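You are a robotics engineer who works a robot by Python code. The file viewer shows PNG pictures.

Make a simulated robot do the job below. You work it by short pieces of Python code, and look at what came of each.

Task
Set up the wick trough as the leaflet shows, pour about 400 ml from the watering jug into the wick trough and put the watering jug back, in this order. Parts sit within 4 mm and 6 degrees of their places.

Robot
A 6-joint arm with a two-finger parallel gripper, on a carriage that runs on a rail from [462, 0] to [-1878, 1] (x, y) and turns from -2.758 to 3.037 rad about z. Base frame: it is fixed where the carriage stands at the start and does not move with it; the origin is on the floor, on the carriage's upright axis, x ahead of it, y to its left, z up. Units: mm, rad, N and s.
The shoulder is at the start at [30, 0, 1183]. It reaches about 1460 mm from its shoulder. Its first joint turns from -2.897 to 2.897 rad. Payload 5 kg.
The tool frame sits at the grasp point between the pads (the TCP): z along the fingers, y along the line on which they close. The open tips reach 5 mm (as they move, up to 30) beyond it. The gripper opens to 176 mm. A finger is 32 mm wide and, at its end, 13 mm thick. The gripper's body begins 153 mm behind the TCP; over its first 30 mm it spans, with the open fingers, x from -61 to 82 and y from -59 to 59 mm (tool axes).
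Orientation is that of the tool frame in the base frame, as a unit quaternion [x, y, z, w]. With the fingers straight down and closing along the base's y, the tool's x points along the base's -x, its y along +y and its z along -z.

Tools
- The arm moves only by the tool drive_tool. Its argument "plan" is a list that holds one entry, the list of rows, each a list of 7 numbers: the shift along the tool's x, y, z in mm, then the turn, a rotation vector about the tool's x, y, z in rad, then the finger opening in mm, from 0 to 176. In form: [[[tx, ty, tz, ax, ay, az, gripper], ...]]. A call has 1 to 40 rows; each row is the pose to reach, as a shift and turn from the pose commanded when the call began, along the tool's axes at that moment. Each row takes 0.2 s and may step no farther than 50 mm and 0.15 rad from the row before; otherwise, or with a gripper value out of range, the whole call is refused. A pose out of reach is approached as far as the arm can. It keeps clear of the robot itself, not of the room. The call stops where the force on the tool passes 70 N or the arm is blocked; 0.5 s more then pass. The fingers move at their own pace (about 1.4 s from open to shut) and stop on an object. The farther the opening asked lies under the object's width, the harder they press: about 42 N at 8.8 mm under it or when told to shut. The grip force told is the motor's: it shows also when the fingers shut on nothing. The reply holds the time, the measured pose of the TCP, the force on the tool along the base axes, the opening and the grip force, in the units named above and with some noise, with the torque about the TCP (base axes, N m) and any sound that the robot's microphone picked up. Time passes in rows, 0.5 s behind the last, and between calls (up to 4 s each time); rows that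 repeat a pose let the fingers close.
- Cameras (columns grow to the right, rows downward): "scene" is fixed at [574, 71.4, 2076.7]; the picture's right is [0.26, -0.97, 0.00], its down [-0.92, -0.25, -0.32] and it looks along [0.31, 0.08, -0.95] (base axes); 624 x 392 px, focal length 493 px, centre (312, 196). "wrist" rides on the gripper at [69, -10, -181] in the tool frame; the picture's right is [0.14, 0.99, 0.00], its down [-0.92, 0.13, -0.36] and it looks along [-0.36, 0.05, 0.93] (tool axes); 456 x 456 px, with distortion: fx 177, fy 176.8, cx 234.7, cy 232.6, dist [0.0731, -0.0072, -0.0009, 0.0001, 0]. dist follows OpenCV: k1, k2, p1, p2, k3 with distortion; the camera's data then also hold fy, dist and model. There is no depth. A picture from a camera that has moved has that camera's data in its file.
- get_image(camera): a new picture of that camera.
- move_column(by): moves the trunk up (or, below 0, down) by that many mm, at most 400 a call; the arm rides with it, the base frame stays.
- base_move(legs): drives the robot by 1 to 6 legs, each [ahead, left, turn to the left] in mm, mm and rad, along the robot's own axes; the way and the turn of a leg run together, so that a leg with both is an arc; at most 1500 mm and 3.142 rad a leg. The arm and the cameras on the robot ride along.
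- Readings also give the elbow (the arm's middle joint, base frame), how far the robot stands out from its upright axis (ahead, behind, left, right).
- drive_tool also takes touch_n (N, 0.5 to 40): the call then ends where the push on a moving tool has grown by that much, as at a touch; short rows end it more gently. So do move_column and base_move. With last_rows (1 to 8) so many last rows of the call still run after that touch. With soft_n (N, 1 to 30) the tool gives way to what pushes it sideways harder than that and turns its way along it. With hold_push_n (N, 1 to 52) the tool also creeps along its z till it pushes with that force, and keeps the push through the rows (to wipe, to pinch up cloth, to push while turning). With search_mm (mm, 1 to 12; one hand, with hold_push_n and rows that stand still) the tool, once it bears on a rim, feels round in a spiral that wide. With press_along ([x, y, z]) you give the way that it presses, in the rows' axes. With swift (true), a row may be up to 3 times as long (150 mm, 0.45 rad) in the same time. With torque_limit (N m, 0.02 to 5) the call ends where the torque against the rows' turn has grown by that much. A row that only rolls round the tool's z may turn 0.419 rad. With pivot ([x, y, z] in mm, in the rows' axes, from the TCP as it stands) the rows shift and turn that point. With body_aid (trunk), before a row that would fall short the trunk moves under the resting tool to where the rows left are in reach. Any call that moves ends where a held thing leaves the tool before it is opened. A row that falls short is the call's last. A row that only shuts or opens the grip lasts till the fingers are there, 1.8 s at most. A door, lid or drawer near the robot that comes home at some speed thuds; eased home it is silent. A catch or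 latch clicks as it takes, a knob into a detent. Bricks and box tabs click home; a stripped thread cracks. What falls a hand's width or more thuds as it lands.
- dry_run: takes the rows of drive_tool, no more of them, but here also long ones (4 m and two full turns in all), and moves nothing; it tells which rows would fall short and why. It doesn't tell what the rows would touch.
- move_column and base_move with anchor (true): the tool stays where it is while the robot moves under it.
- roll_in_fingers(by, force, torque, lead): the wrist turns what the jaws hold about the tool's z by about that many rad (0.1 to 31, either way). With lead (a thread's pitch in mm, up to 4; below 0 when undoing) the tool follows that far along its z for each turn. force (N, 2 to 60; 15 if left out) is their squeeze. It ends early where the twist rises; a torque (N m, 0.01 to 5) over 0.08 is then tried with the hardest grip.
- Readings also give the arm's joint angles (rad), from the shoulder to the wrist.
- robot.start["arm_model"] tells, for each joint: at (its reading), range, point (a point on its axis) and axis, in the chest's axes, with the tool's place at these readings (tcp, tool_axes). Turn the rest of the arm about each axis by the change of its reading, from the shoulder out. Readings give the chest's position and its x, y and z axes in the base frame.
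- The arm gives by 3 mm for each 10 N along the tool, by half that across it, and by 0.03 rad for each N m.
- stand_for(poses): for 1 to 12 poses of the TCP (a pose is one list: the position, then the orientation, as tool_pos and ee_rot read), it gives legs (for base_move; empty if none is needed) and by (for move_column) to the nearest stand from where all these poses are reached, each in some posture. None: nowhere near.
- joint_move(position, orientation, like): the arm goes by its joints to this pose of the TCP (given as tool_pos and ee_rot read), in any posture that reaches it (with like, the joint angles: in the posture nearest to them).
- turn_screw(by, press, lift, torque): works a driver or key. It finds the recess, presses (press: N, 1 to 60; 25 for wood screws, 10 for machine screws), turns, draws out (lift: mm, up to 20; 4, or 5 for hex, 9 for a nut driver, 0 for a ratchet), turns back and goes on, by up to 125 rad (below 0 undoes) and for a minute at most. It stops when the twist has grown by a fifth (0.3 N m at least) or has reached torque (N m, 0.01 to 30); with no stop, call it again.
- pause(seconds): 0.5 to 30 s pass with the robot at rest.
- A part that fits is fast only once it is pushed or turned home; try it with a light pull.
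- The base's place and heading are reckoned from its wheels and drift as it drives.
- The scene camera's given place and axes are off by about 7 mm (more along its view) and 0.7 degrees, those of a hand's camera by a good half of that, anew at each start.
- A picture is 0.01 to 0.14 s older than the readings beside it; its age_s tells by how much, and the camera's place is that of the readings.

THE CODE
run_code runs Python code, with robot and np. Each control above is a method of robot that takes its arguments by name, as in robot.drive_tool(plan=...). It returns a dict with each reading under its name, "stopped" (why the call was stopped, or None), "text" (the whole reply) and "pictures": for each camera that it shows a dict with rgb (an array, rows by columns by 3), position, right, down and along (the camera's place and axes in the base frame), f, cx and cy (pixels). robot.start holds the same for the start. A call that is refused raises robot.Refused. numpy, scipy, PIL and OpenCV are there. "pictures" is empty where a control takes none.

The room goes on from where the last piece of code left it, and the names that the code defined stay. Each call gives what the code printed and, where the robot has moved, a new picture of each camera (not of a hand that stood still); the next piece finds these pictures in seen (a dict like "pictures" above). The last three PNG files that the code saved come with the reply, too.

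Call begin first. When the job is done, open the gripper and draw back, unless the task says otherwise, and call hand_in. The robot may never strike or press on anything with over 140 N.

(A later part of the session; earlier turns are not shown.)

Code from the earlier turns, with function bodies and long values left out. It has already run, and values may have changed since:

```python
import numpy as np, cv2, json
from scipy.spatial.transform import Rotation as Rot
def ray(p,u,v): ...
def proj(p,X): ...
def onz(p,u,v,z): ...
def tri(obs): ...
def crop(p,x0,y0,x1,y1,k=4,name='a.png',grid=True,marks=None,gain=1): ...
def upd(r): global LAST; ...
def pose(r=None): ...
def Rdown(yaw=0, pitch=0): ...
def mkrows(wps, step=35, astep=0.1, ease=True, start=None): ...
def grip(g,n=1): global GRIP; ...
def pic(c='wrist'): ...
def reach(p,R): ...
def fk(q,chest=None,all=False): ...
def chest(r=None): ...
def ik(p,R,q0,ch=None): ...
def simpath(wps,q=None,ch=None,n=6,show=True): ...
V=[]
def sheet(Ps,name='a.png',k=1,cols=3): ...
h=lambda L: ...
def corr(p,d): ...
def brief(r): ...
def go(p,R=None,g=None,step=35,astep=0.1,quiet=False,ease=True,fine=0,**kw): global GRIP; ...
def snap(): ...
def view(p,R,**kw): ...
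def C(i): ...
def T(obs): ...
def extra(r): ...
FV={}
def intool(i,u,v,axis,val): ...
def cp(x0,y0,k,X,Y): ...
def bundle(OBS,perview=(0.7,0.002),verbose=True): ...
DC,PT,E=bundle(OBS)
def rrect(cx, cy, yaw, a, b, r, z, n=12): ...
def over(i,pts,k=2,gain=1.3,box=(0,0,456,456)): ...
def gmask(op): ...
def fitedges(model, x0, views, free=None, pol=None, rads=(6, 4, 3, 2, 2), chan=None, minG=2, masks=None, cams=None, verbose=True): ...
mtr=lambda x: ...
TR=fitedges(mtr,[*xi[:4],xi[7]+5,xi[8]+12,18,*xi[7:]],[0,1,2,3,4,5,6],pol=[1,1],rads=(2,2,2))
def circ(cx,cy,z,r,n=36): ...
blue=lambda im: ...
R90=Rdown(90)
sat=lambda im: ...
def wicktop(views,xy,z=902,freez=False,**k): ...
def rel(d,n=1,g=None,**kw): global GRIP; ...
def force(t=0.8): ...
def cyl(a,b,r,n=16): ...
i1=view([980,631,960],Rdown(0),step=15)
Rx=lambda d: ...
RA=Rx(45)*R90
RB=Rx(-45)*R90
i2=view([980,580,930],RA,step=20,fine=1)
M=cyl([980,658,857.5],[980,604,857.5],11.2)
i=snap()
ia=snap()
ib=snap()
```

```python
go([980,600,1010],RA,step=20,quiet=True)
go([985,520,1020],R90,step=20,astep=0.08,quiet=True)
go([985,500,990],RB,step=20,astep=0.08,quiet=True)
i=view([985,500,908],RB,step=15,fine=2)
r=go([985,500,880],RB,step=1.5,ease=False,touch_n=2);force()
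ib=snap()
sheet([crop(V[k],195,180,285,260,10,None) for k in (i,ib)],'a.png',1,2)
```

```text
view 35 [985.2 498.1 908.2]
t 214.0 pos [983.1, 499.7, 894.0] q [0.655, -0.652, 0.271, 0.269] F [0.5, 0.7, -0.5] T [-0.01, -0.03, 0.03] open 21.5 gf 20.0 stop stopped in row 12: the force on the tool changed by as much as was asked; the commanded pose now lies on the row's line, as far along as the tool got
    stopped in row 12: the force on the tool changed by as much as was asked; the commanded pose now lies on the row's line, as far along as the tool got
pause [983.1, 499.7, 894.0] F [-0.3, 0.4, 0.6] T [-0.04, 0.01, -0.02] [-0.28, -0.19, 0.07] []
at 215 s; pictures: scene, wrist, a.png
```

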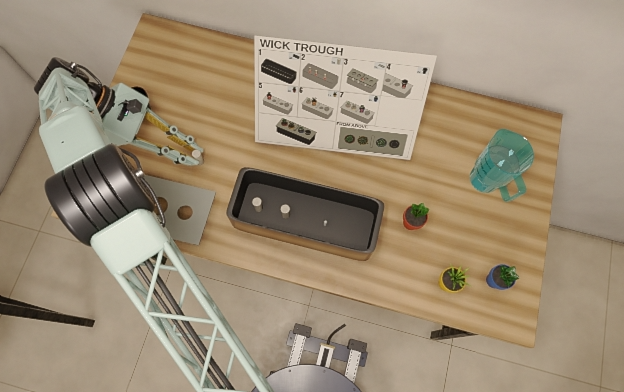

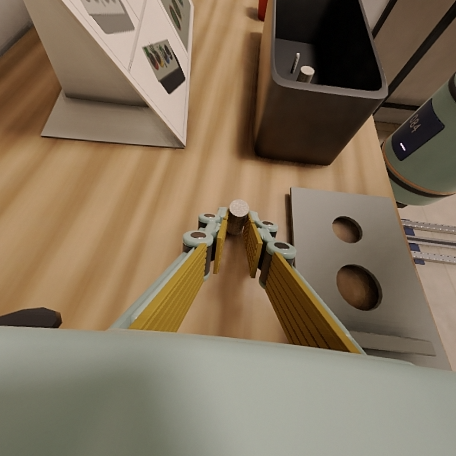

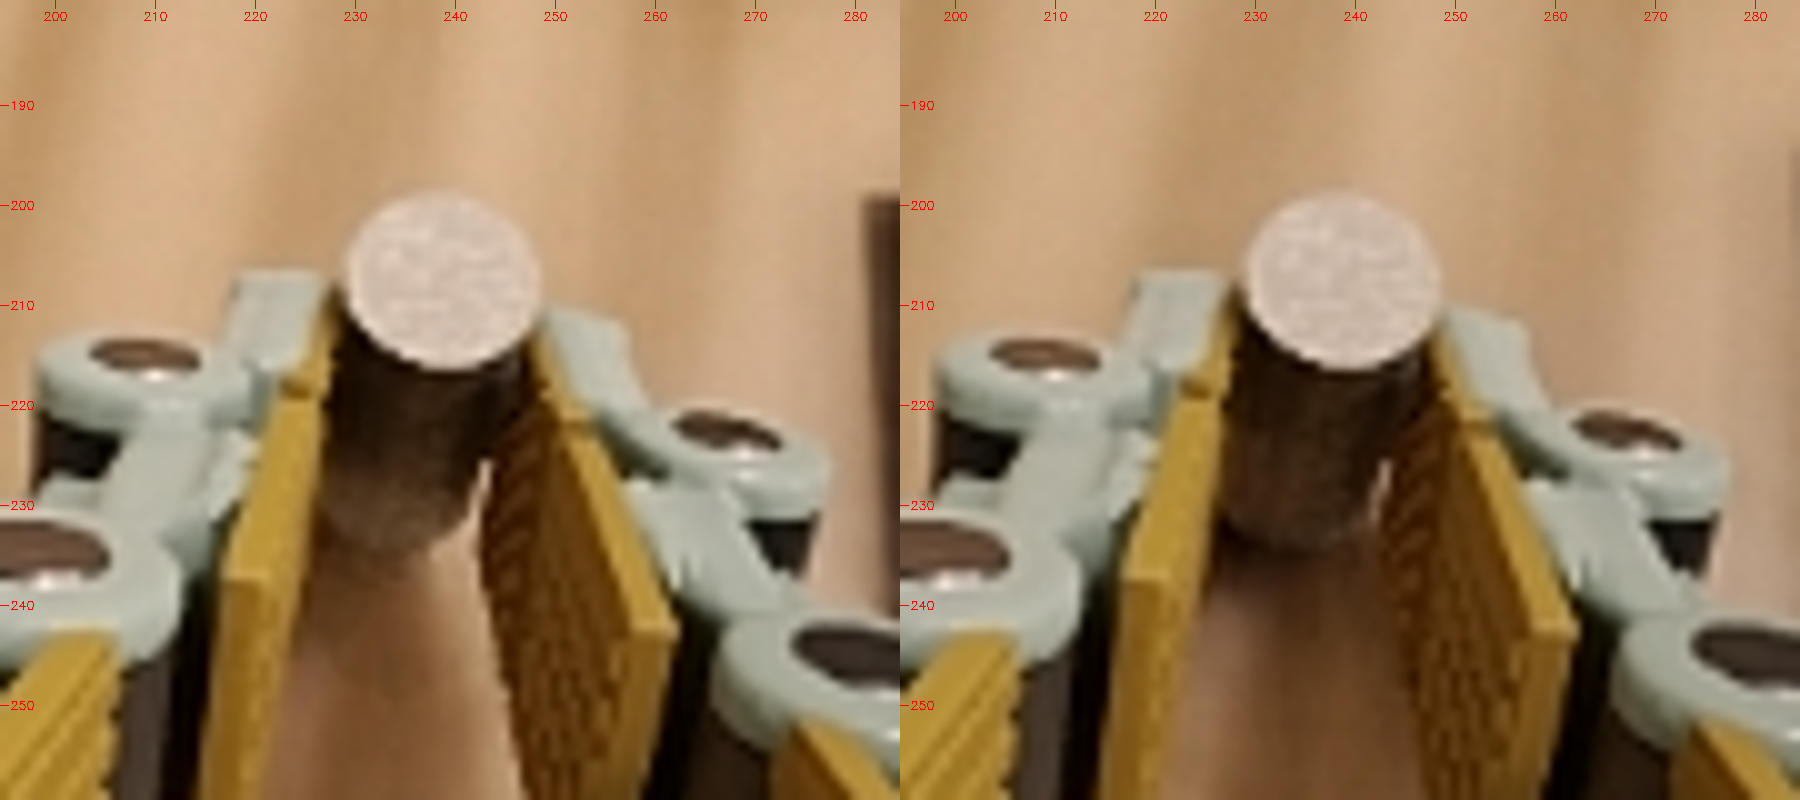

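```python
grip(26,2);grip(44,2)
go([983,550,945],RB,step=12,quiet=True)
ia=snap()
go([983,500,1010],R90,step=25,quiet=True,g=50)
i=view([983,478,945],R90,fine=1,step=20)
sheet([crop(V[ia],195,160,285,240,10,None),over(i,circ(983,478,902,11.2),10,1.2,(200,180,290,260))],'a.png',1,2)
```

```text
t 216.1 pos [982.6, 499.5, 894.0] q [0.655, -0.652, 0.271, 0.269] F [-0.2, 0.0, 0.1] T [0.0, -0.01, 0.01] open 25.4 gf 0.1 stop None
t 217.1 pos [982.6, 499.5, 894.0] q [0.655, -0.652, 0.271, 0.269] F [0.2, 1.1, -0.6] T [0.04, -0.01, 0.01] open 43.5 gf 0.0 stop None
view 38 [984.4 477.5 945.2]
at 225 s; pictures: scene, wrist, a.png
```

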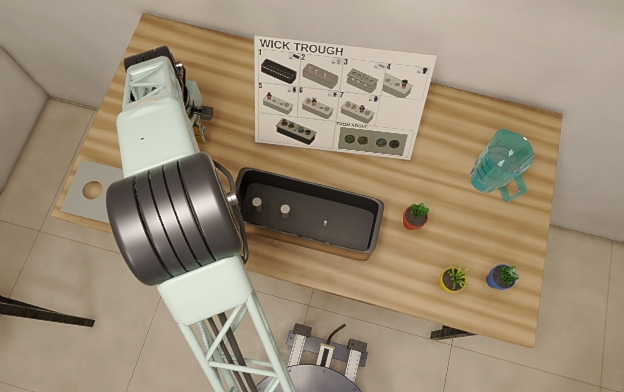

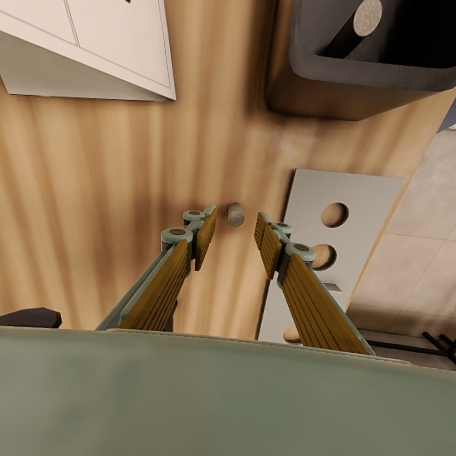

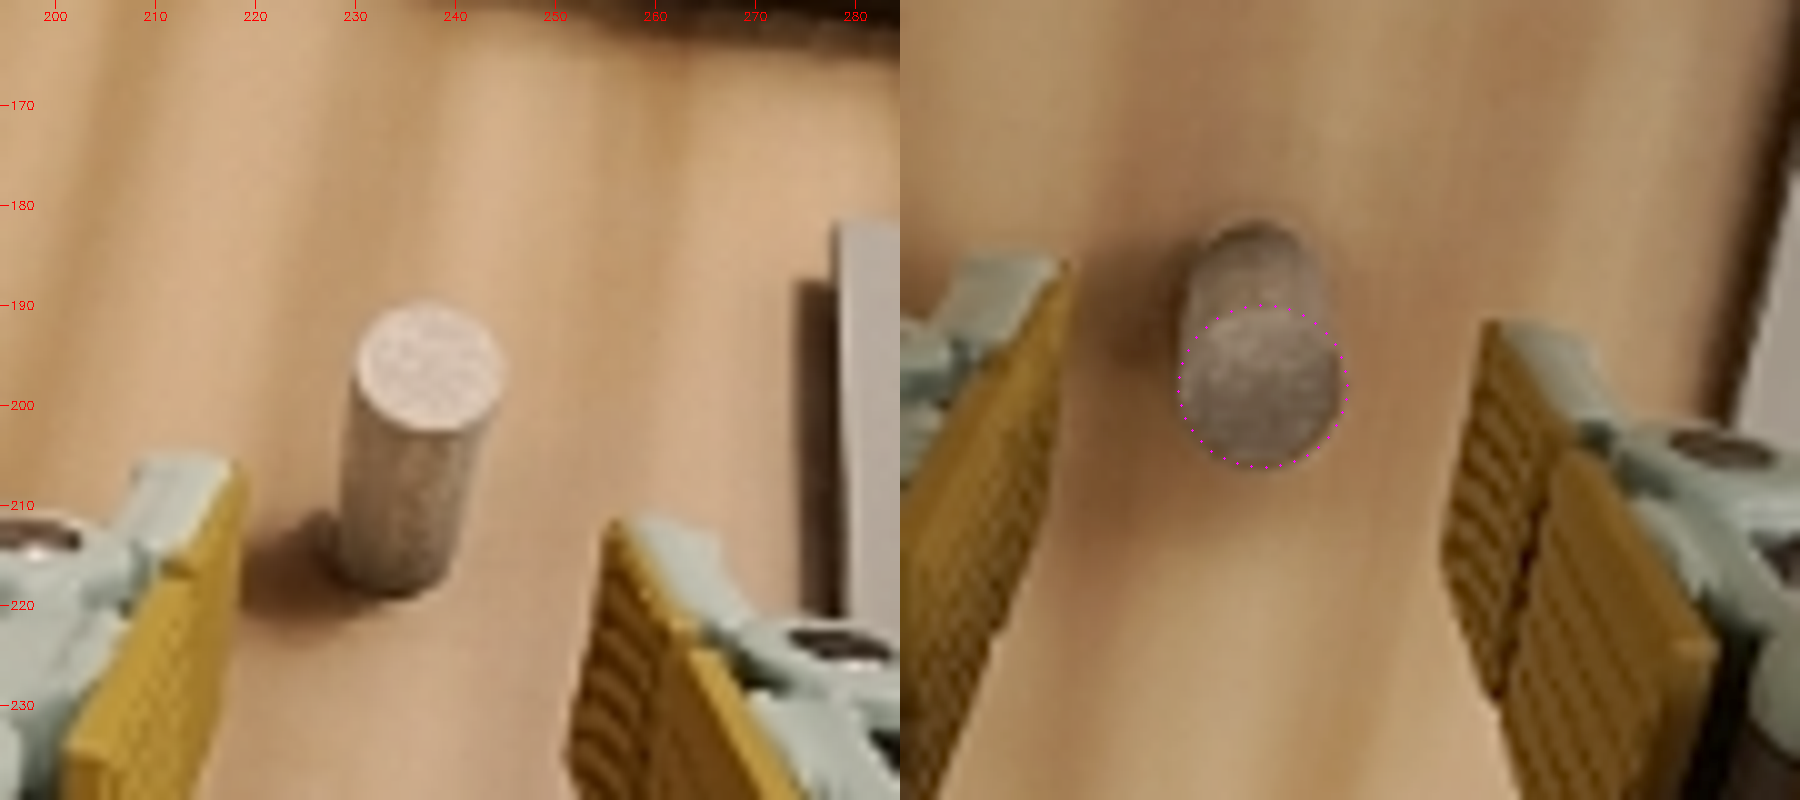

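```python
i=view([983.0,477.6,902],R90,g=44,fine=2,step=15)
grip(18,3)
i3=snap()
go([983,477.6,1040],R90,step=25,quiet=True)
go([901,135,1040],R90,quiet=True)
i4=view([901.1,130,975],R90,fine=1,step=20)
sheet([crop(V[i3],200,160,290,260,9,None,gain=1.2),over(i4,circ(*PT['peg2'],3.3,10),9,1.6,(200,160,290,260))],'a.png',1,2)
```

```text
view 39 [981.2 478.7 902. ]
t 228.3 pos [981.2, 478.7, 902.0] q [-0.706, 0.708, 0.0, -0.001] F [-0.5, 0.0, -0.4] T [0.02, -0.01, -0.04] open 21.6 gf 12.7 stop None
view 41 [901.4 128.8 975.7]
at 236 s; pictures: scene, wrist, a.png
```

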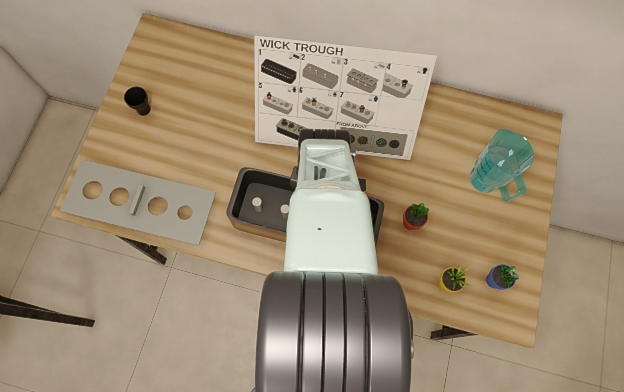

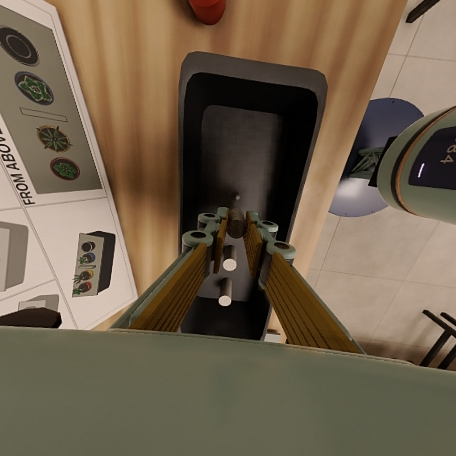

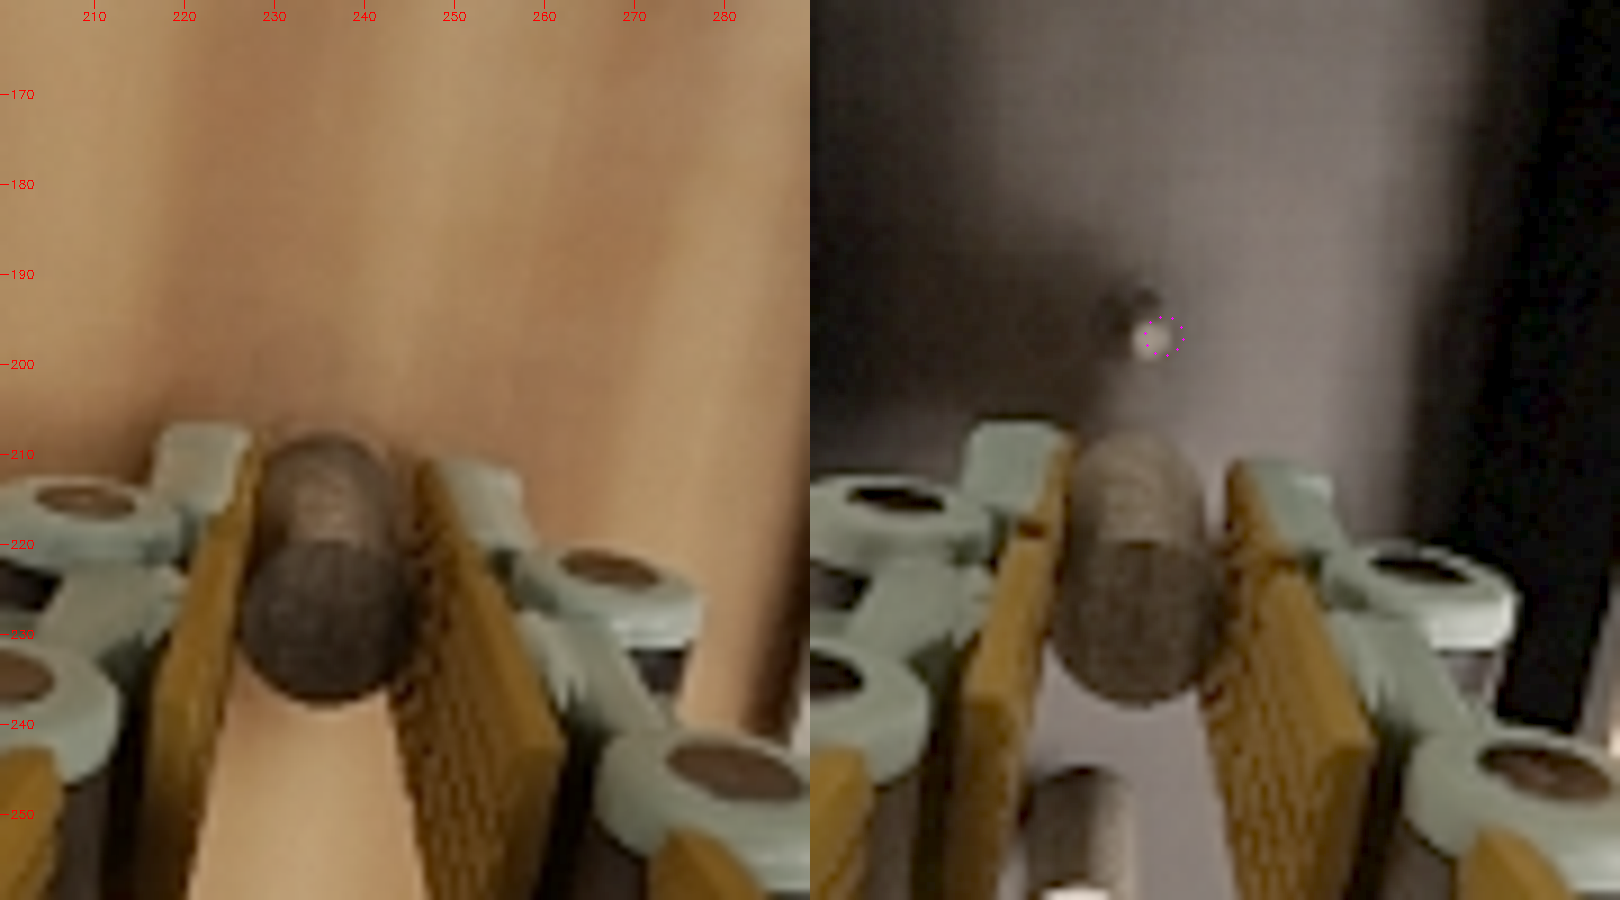

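```python
print(onz(C(i4),*cp(200,160,9,1150-810,340),883.5))
go([902.3,111.5,946],R90,fine=2,step=15)
r=go([902.3,111.5,903],R90,step=2.5,ease=False,touch_n=5);force()
```

```text
[903.425 111.724 883.5  ]
t 238.9 pos [903.0, 112.3, 946.8] q [-0.705, 0.709, 0.004, -0.002] F [-0.2, 0.3, -0.9] T [-0.01, 0.03, 0.0] open 21.6 gf 12.8 stop None
t 242.9 pos [902.8, 110.9, 907.8] q [0.71, -0.705, 0.002, 0.001] F [-0.2, 0.3, 0.3] T [0.02, 0.03, -0.02] open 21.6 gf 12.6 stop stopped in row 18: the force on the tool changed by as much as was asked; the commanded pose now lies on the row's line, as far along as the tool got
    stopped in row 18: the force on the tool changed by as much as was asked; the commanded pose now lies on the row's line, as far along as the tool got
pause [902.8, 110.9, 907.8] F [-0.3, 0.8, 0.5] T [0.01, 0.01, -0.01] [-0.03, 0.27, 0.21] []
at 244 s; pictures: scene, wrist
```

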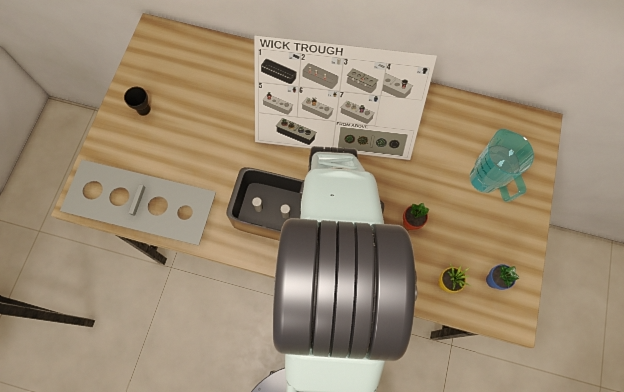

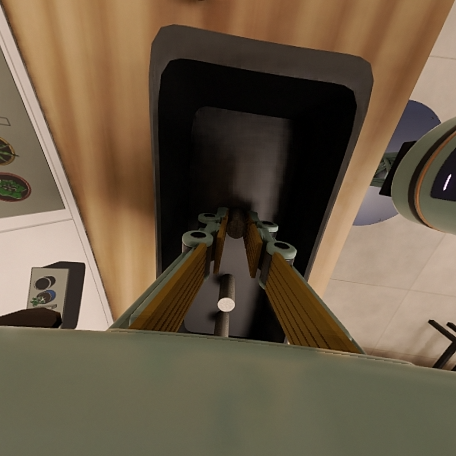

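```python
grip(34,2)
p,_=pose()
go([p[0],p[1],1020],R90,step=20,quiet=True)
iT1=view([930,165,1020],Rdown(0),g=176)
iT2=view([965,165,1040],Rdown(0))
iD1=view([900,590,1000],Rdown(0))
iD2=view([850,590,960],Rdown(0),g=60,fine=1)
sheet([over(iT1,np.vstack([circ(*PT['peg%d'%j][:2],907,11.2) for j in range(3)]+mtr(TR)),4,1.5,(20,40,440,260)),crop(V[iD2],20,40,440,260,4,None)],'a.png',1,1)
```

```text
t 244.7 pos [902.8, 110.9, 907.8] q [0.71, -0.705, 0.002, 0.001] F [0.7, -0.2, -0.1] T [0.05, 0.0, 0.01] open 34.0 gf 0.1 stop None
view 42 [ 930.6  164.4 1019.8]
view 43 [ 963.9  165.  1039.1]
view 44 [ 901.3  589.7 1000.7]
view 45 [849.5 590.2 959.8]
at 259 s; pictures: scene, wrist, a.png
```

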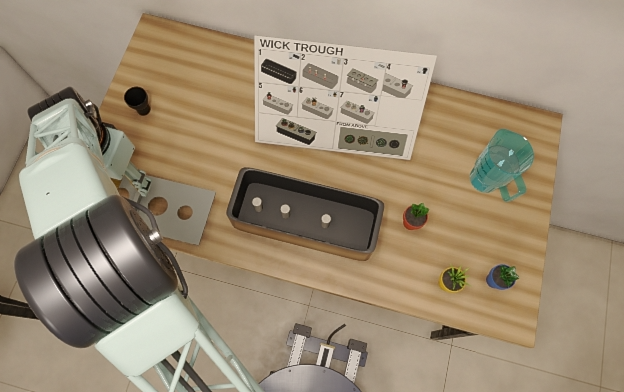

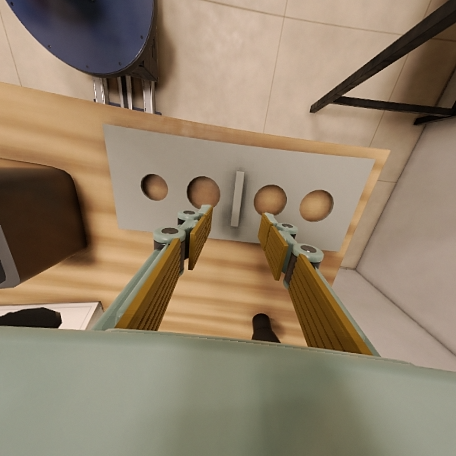

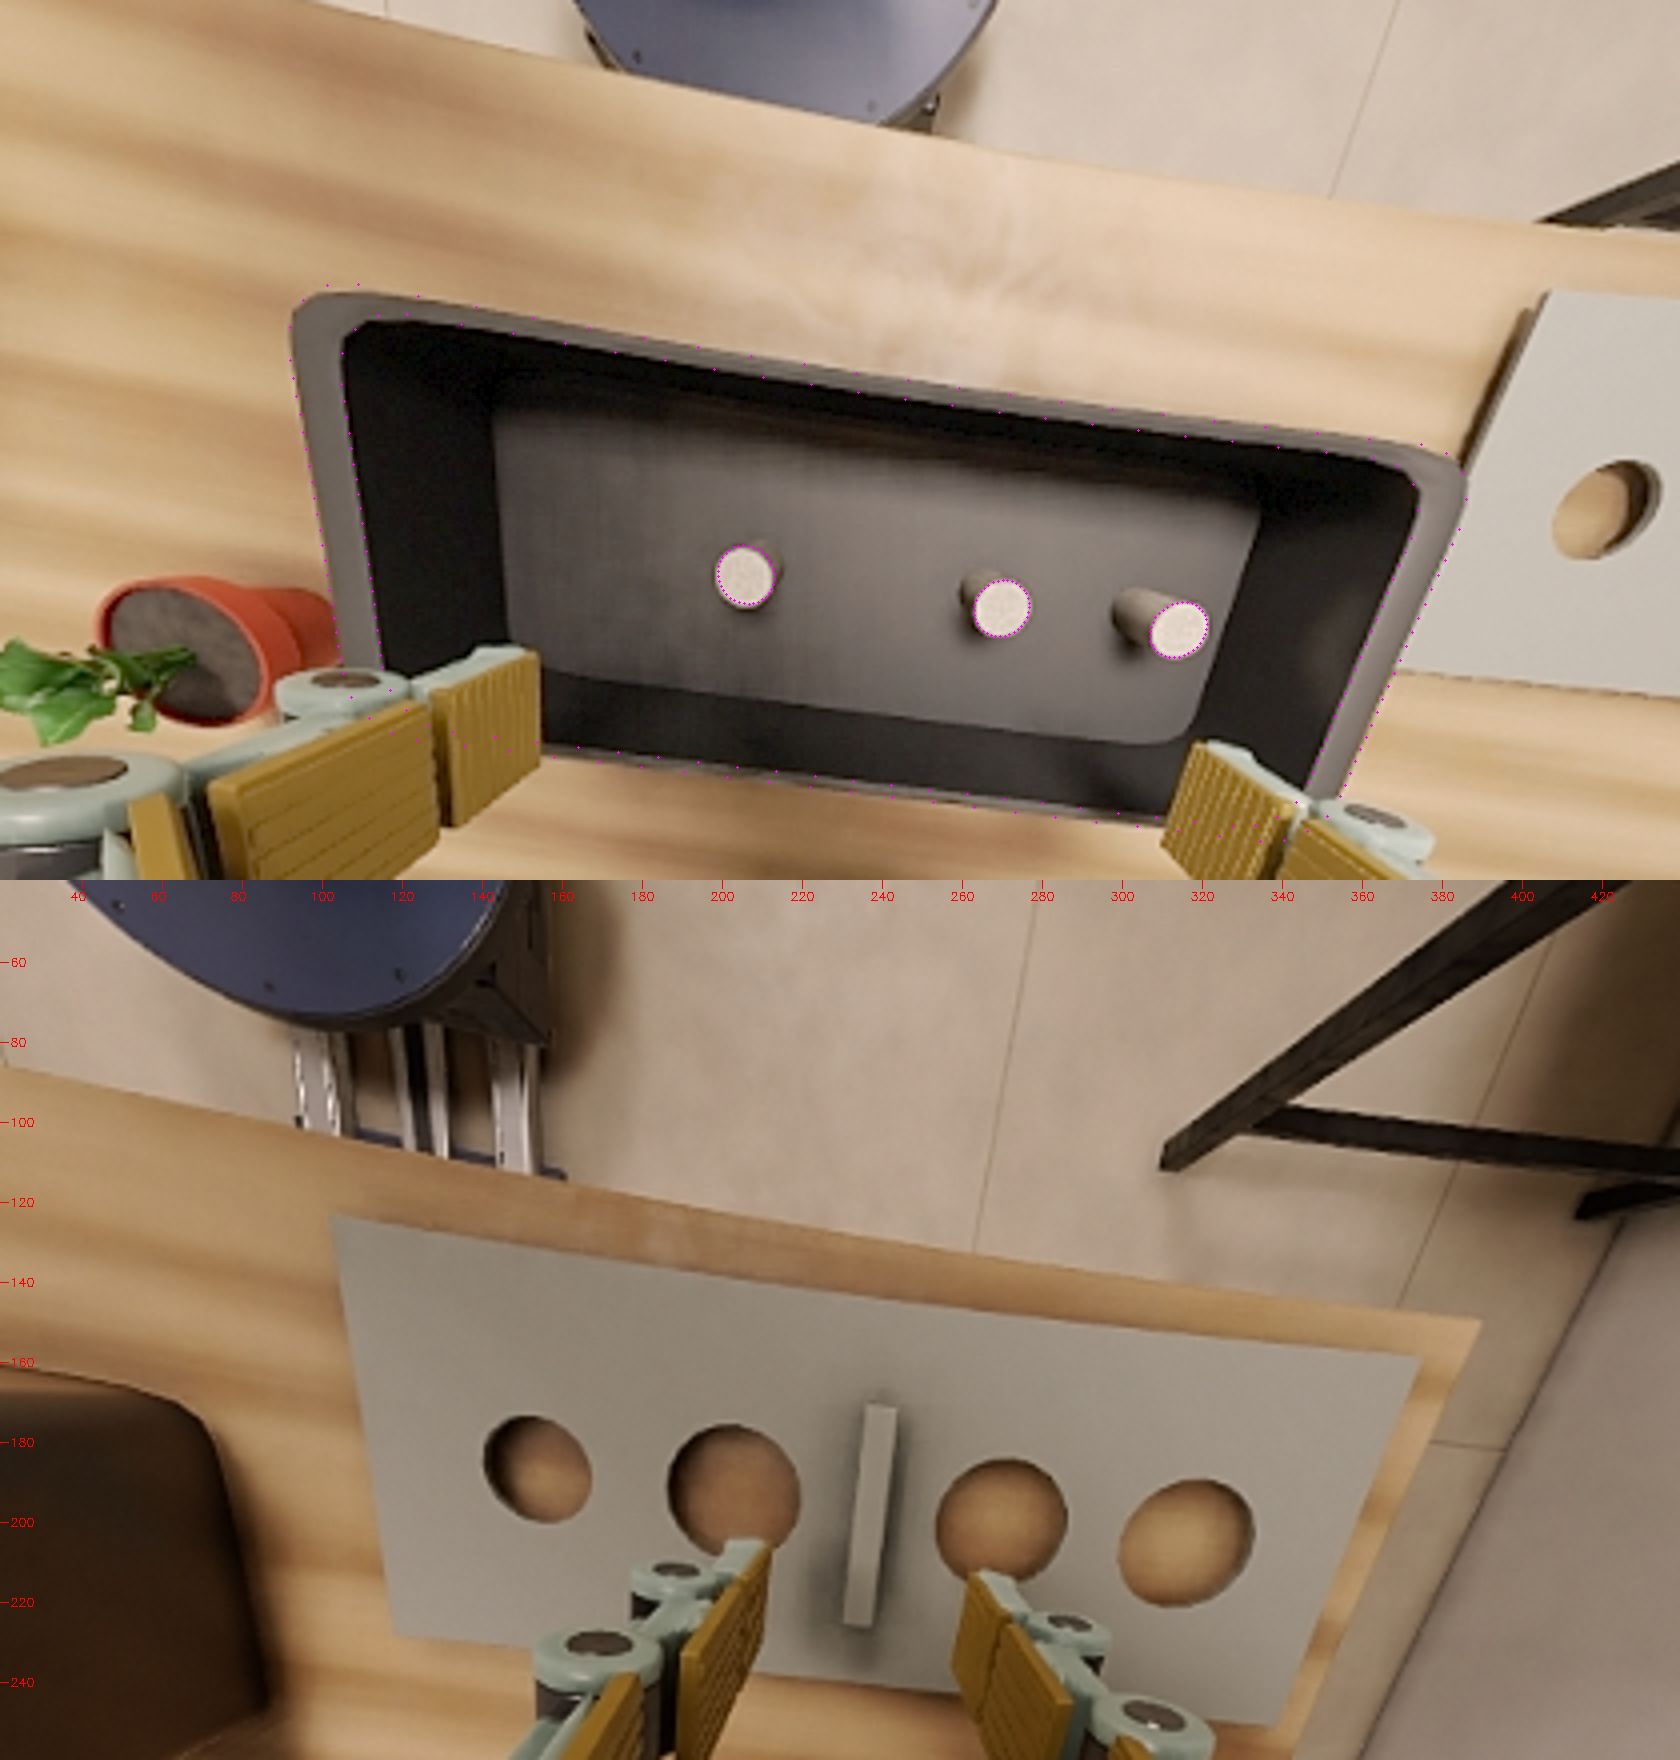

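```python
def mdeck(x):
    cx,cy,yaw,z,a,b=x[:6];c,s_=np.cos(yaw),np.sin(yaw)
    L=[rrect(cx,cy,yaw,a,b,0.6,z,24)]
    for k in range(4): L.append(circ(cx-s_*x[6+k],cy+c*x[6+k],z,x[10+k],28))
    return L
DK=fitedges(mdeck,[832,589,0.025,863,73,184.5,125,52.3,-52,-125,26,26,27,20],[iD1,iD2,7,FV[100],10],pol=[-1,1,1,1,1],rads=(3,2,2),chan=blue)
TR2=fitedges(mtr,TR,[iT1,iT2],free=[0,1,2],pol=[1,1],rads=(2,2,2))
hb=[onz(C(iD2),*cp(20,40,4,X,Y-880),887) for X,Y in [(866,1404),(897,1407),(843,1624),(871,1627)]];print(np.array(hb))
sheet([over(k,np.vstack(mdeck(DK)),4,1,(20,40,440,260)) for k in (iD1,iD2)],'a.png',1,1)
sheet([crop(V[32],260,130,456,270,6,None,gain=1.3),crop(V[34],260,130,456,270,6,None,gain=1.3)],'b.png',1,1)
```

```text
fit [ 832.149  588.679    0.023  866.38    72.488  183.883  124.227   51.664  -51.715 -124.463   25.454   25.468   25.513   19.503] n 1012 med|res| 0.25
fit [901.447 161.952   0.014 950.391  69.645 182.362  22.199  64.793 169.099  21.382] n 314 med|res| 0.38
[[793.338 581.286 887.   ]
 [792.845 591.83  887.   ]
 [872.446 583.627 887.   ]
 [872.185 594.396 887.   ]]
at 259 s; pictures: a.png, b.png
```

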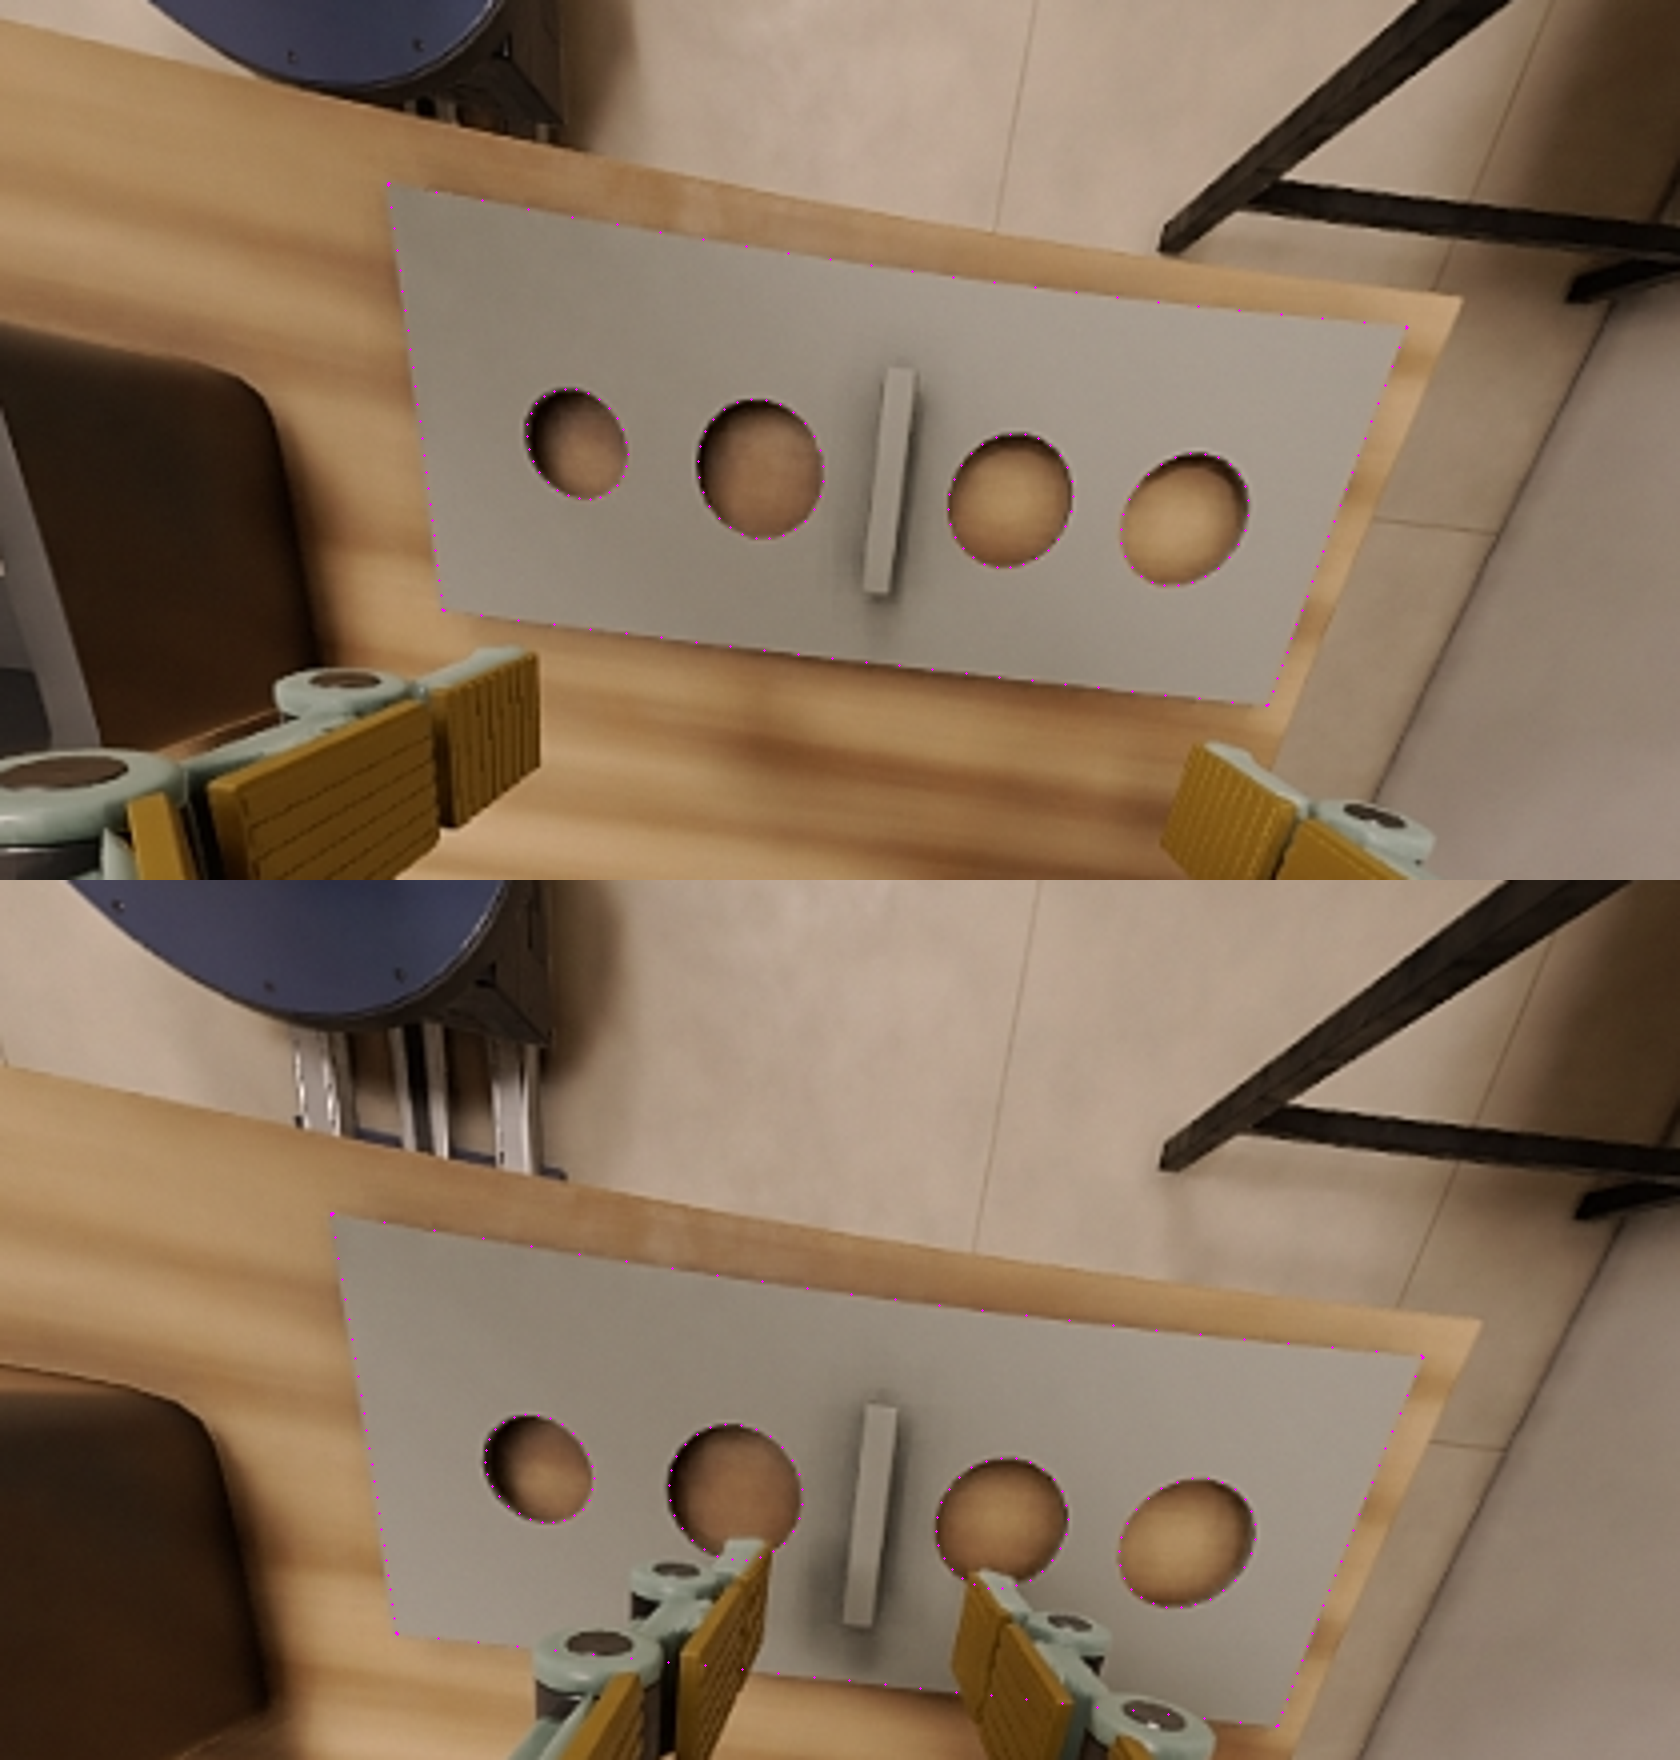

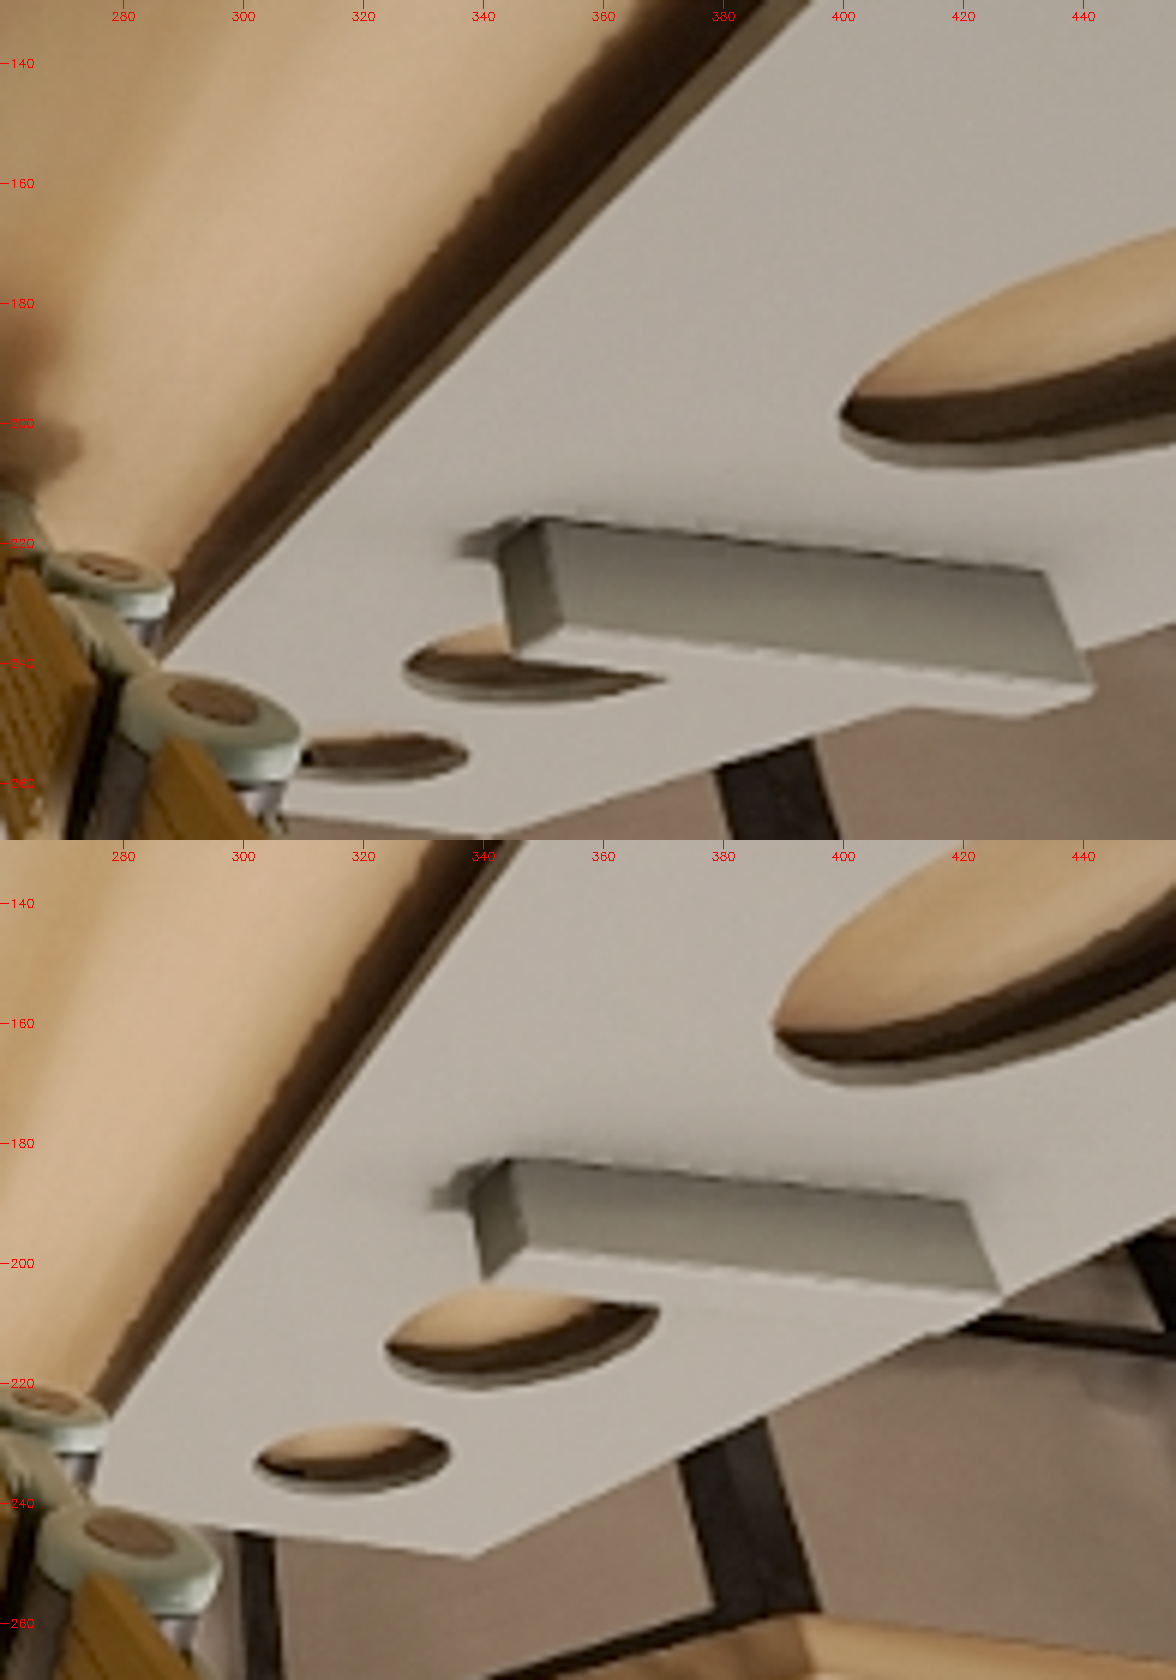

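```python
RD=Rdown(1.4)
go([832.3,588.2,925],RD,g=40,step=15,fine=1)
go([832.3,588.2,897],RD,step=4,ease=False,touch_n=4)
go([832.3,588.2,897],RD,fine=1,quiet=True)
f0=force()
grip(0,3);force()
ia=snap()
rel([0,0,25],n=8);force()
ib=snap()
sheet([over(ia,np.vstack(mdeck(DK)),4,1,(20,80,440,300)),crop(V[ib],20,80,440,300,4,None)],'a.png',1,1)
```

```text
t 260.8 pos [831.8, 587.2, 925.6] q [-0.016, 1.0, 0.004, 0.0] F [-0.3, -0.1, -0.1] T [-0.02, -0.01, -0.03] open 39.9 gf 0.1 stop None
t 262.9 pos [831.7, 589.4, 896.5] q [-0.011, 1.0, 0.0, 0.001] F [0.1, -0.6, 0.7] T [0.02, 0.01, 0.0] open 39.9 gf 0.2 stop None
pause [831.3, 589.0, 898.3] F [-0.4, 0.2, -0.7] T [-0.03, -0.01, -0.01] [-0.2, 0.09, 0.21] []
t 265.9 pos [831.0, 588.9, 898.3] q [-0.011, 1.0, 0.0, -0.005] F [0.0, 0.7, -0.5] T [0.13, -0.24, -0.01] open 11.8 gf 41.8 stop None
pause [831.4, 588.9, 898.2] F [-0.7, -0.1, 4.1] T [0.09, 0.64, -0.06] [-0.36, -0.44, 1.6] []
t 269.1 pos [831.5, 587.5, 921.4] q [-0.011, 1.0, 0.0, -0.005] F [0.2, 0.6, -1.8] T [-0.02, 0.01, 0.04] open 11.8 gf 41.7 stop None
pause [831.6, 587.4, 921.4] F [0.5, -0.1, -1.1] T [0.07, -0.01, 0.01] [-0.13, -0.13, -2.11] []
at 270 s; pictures: scene, wrist, a.png
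```

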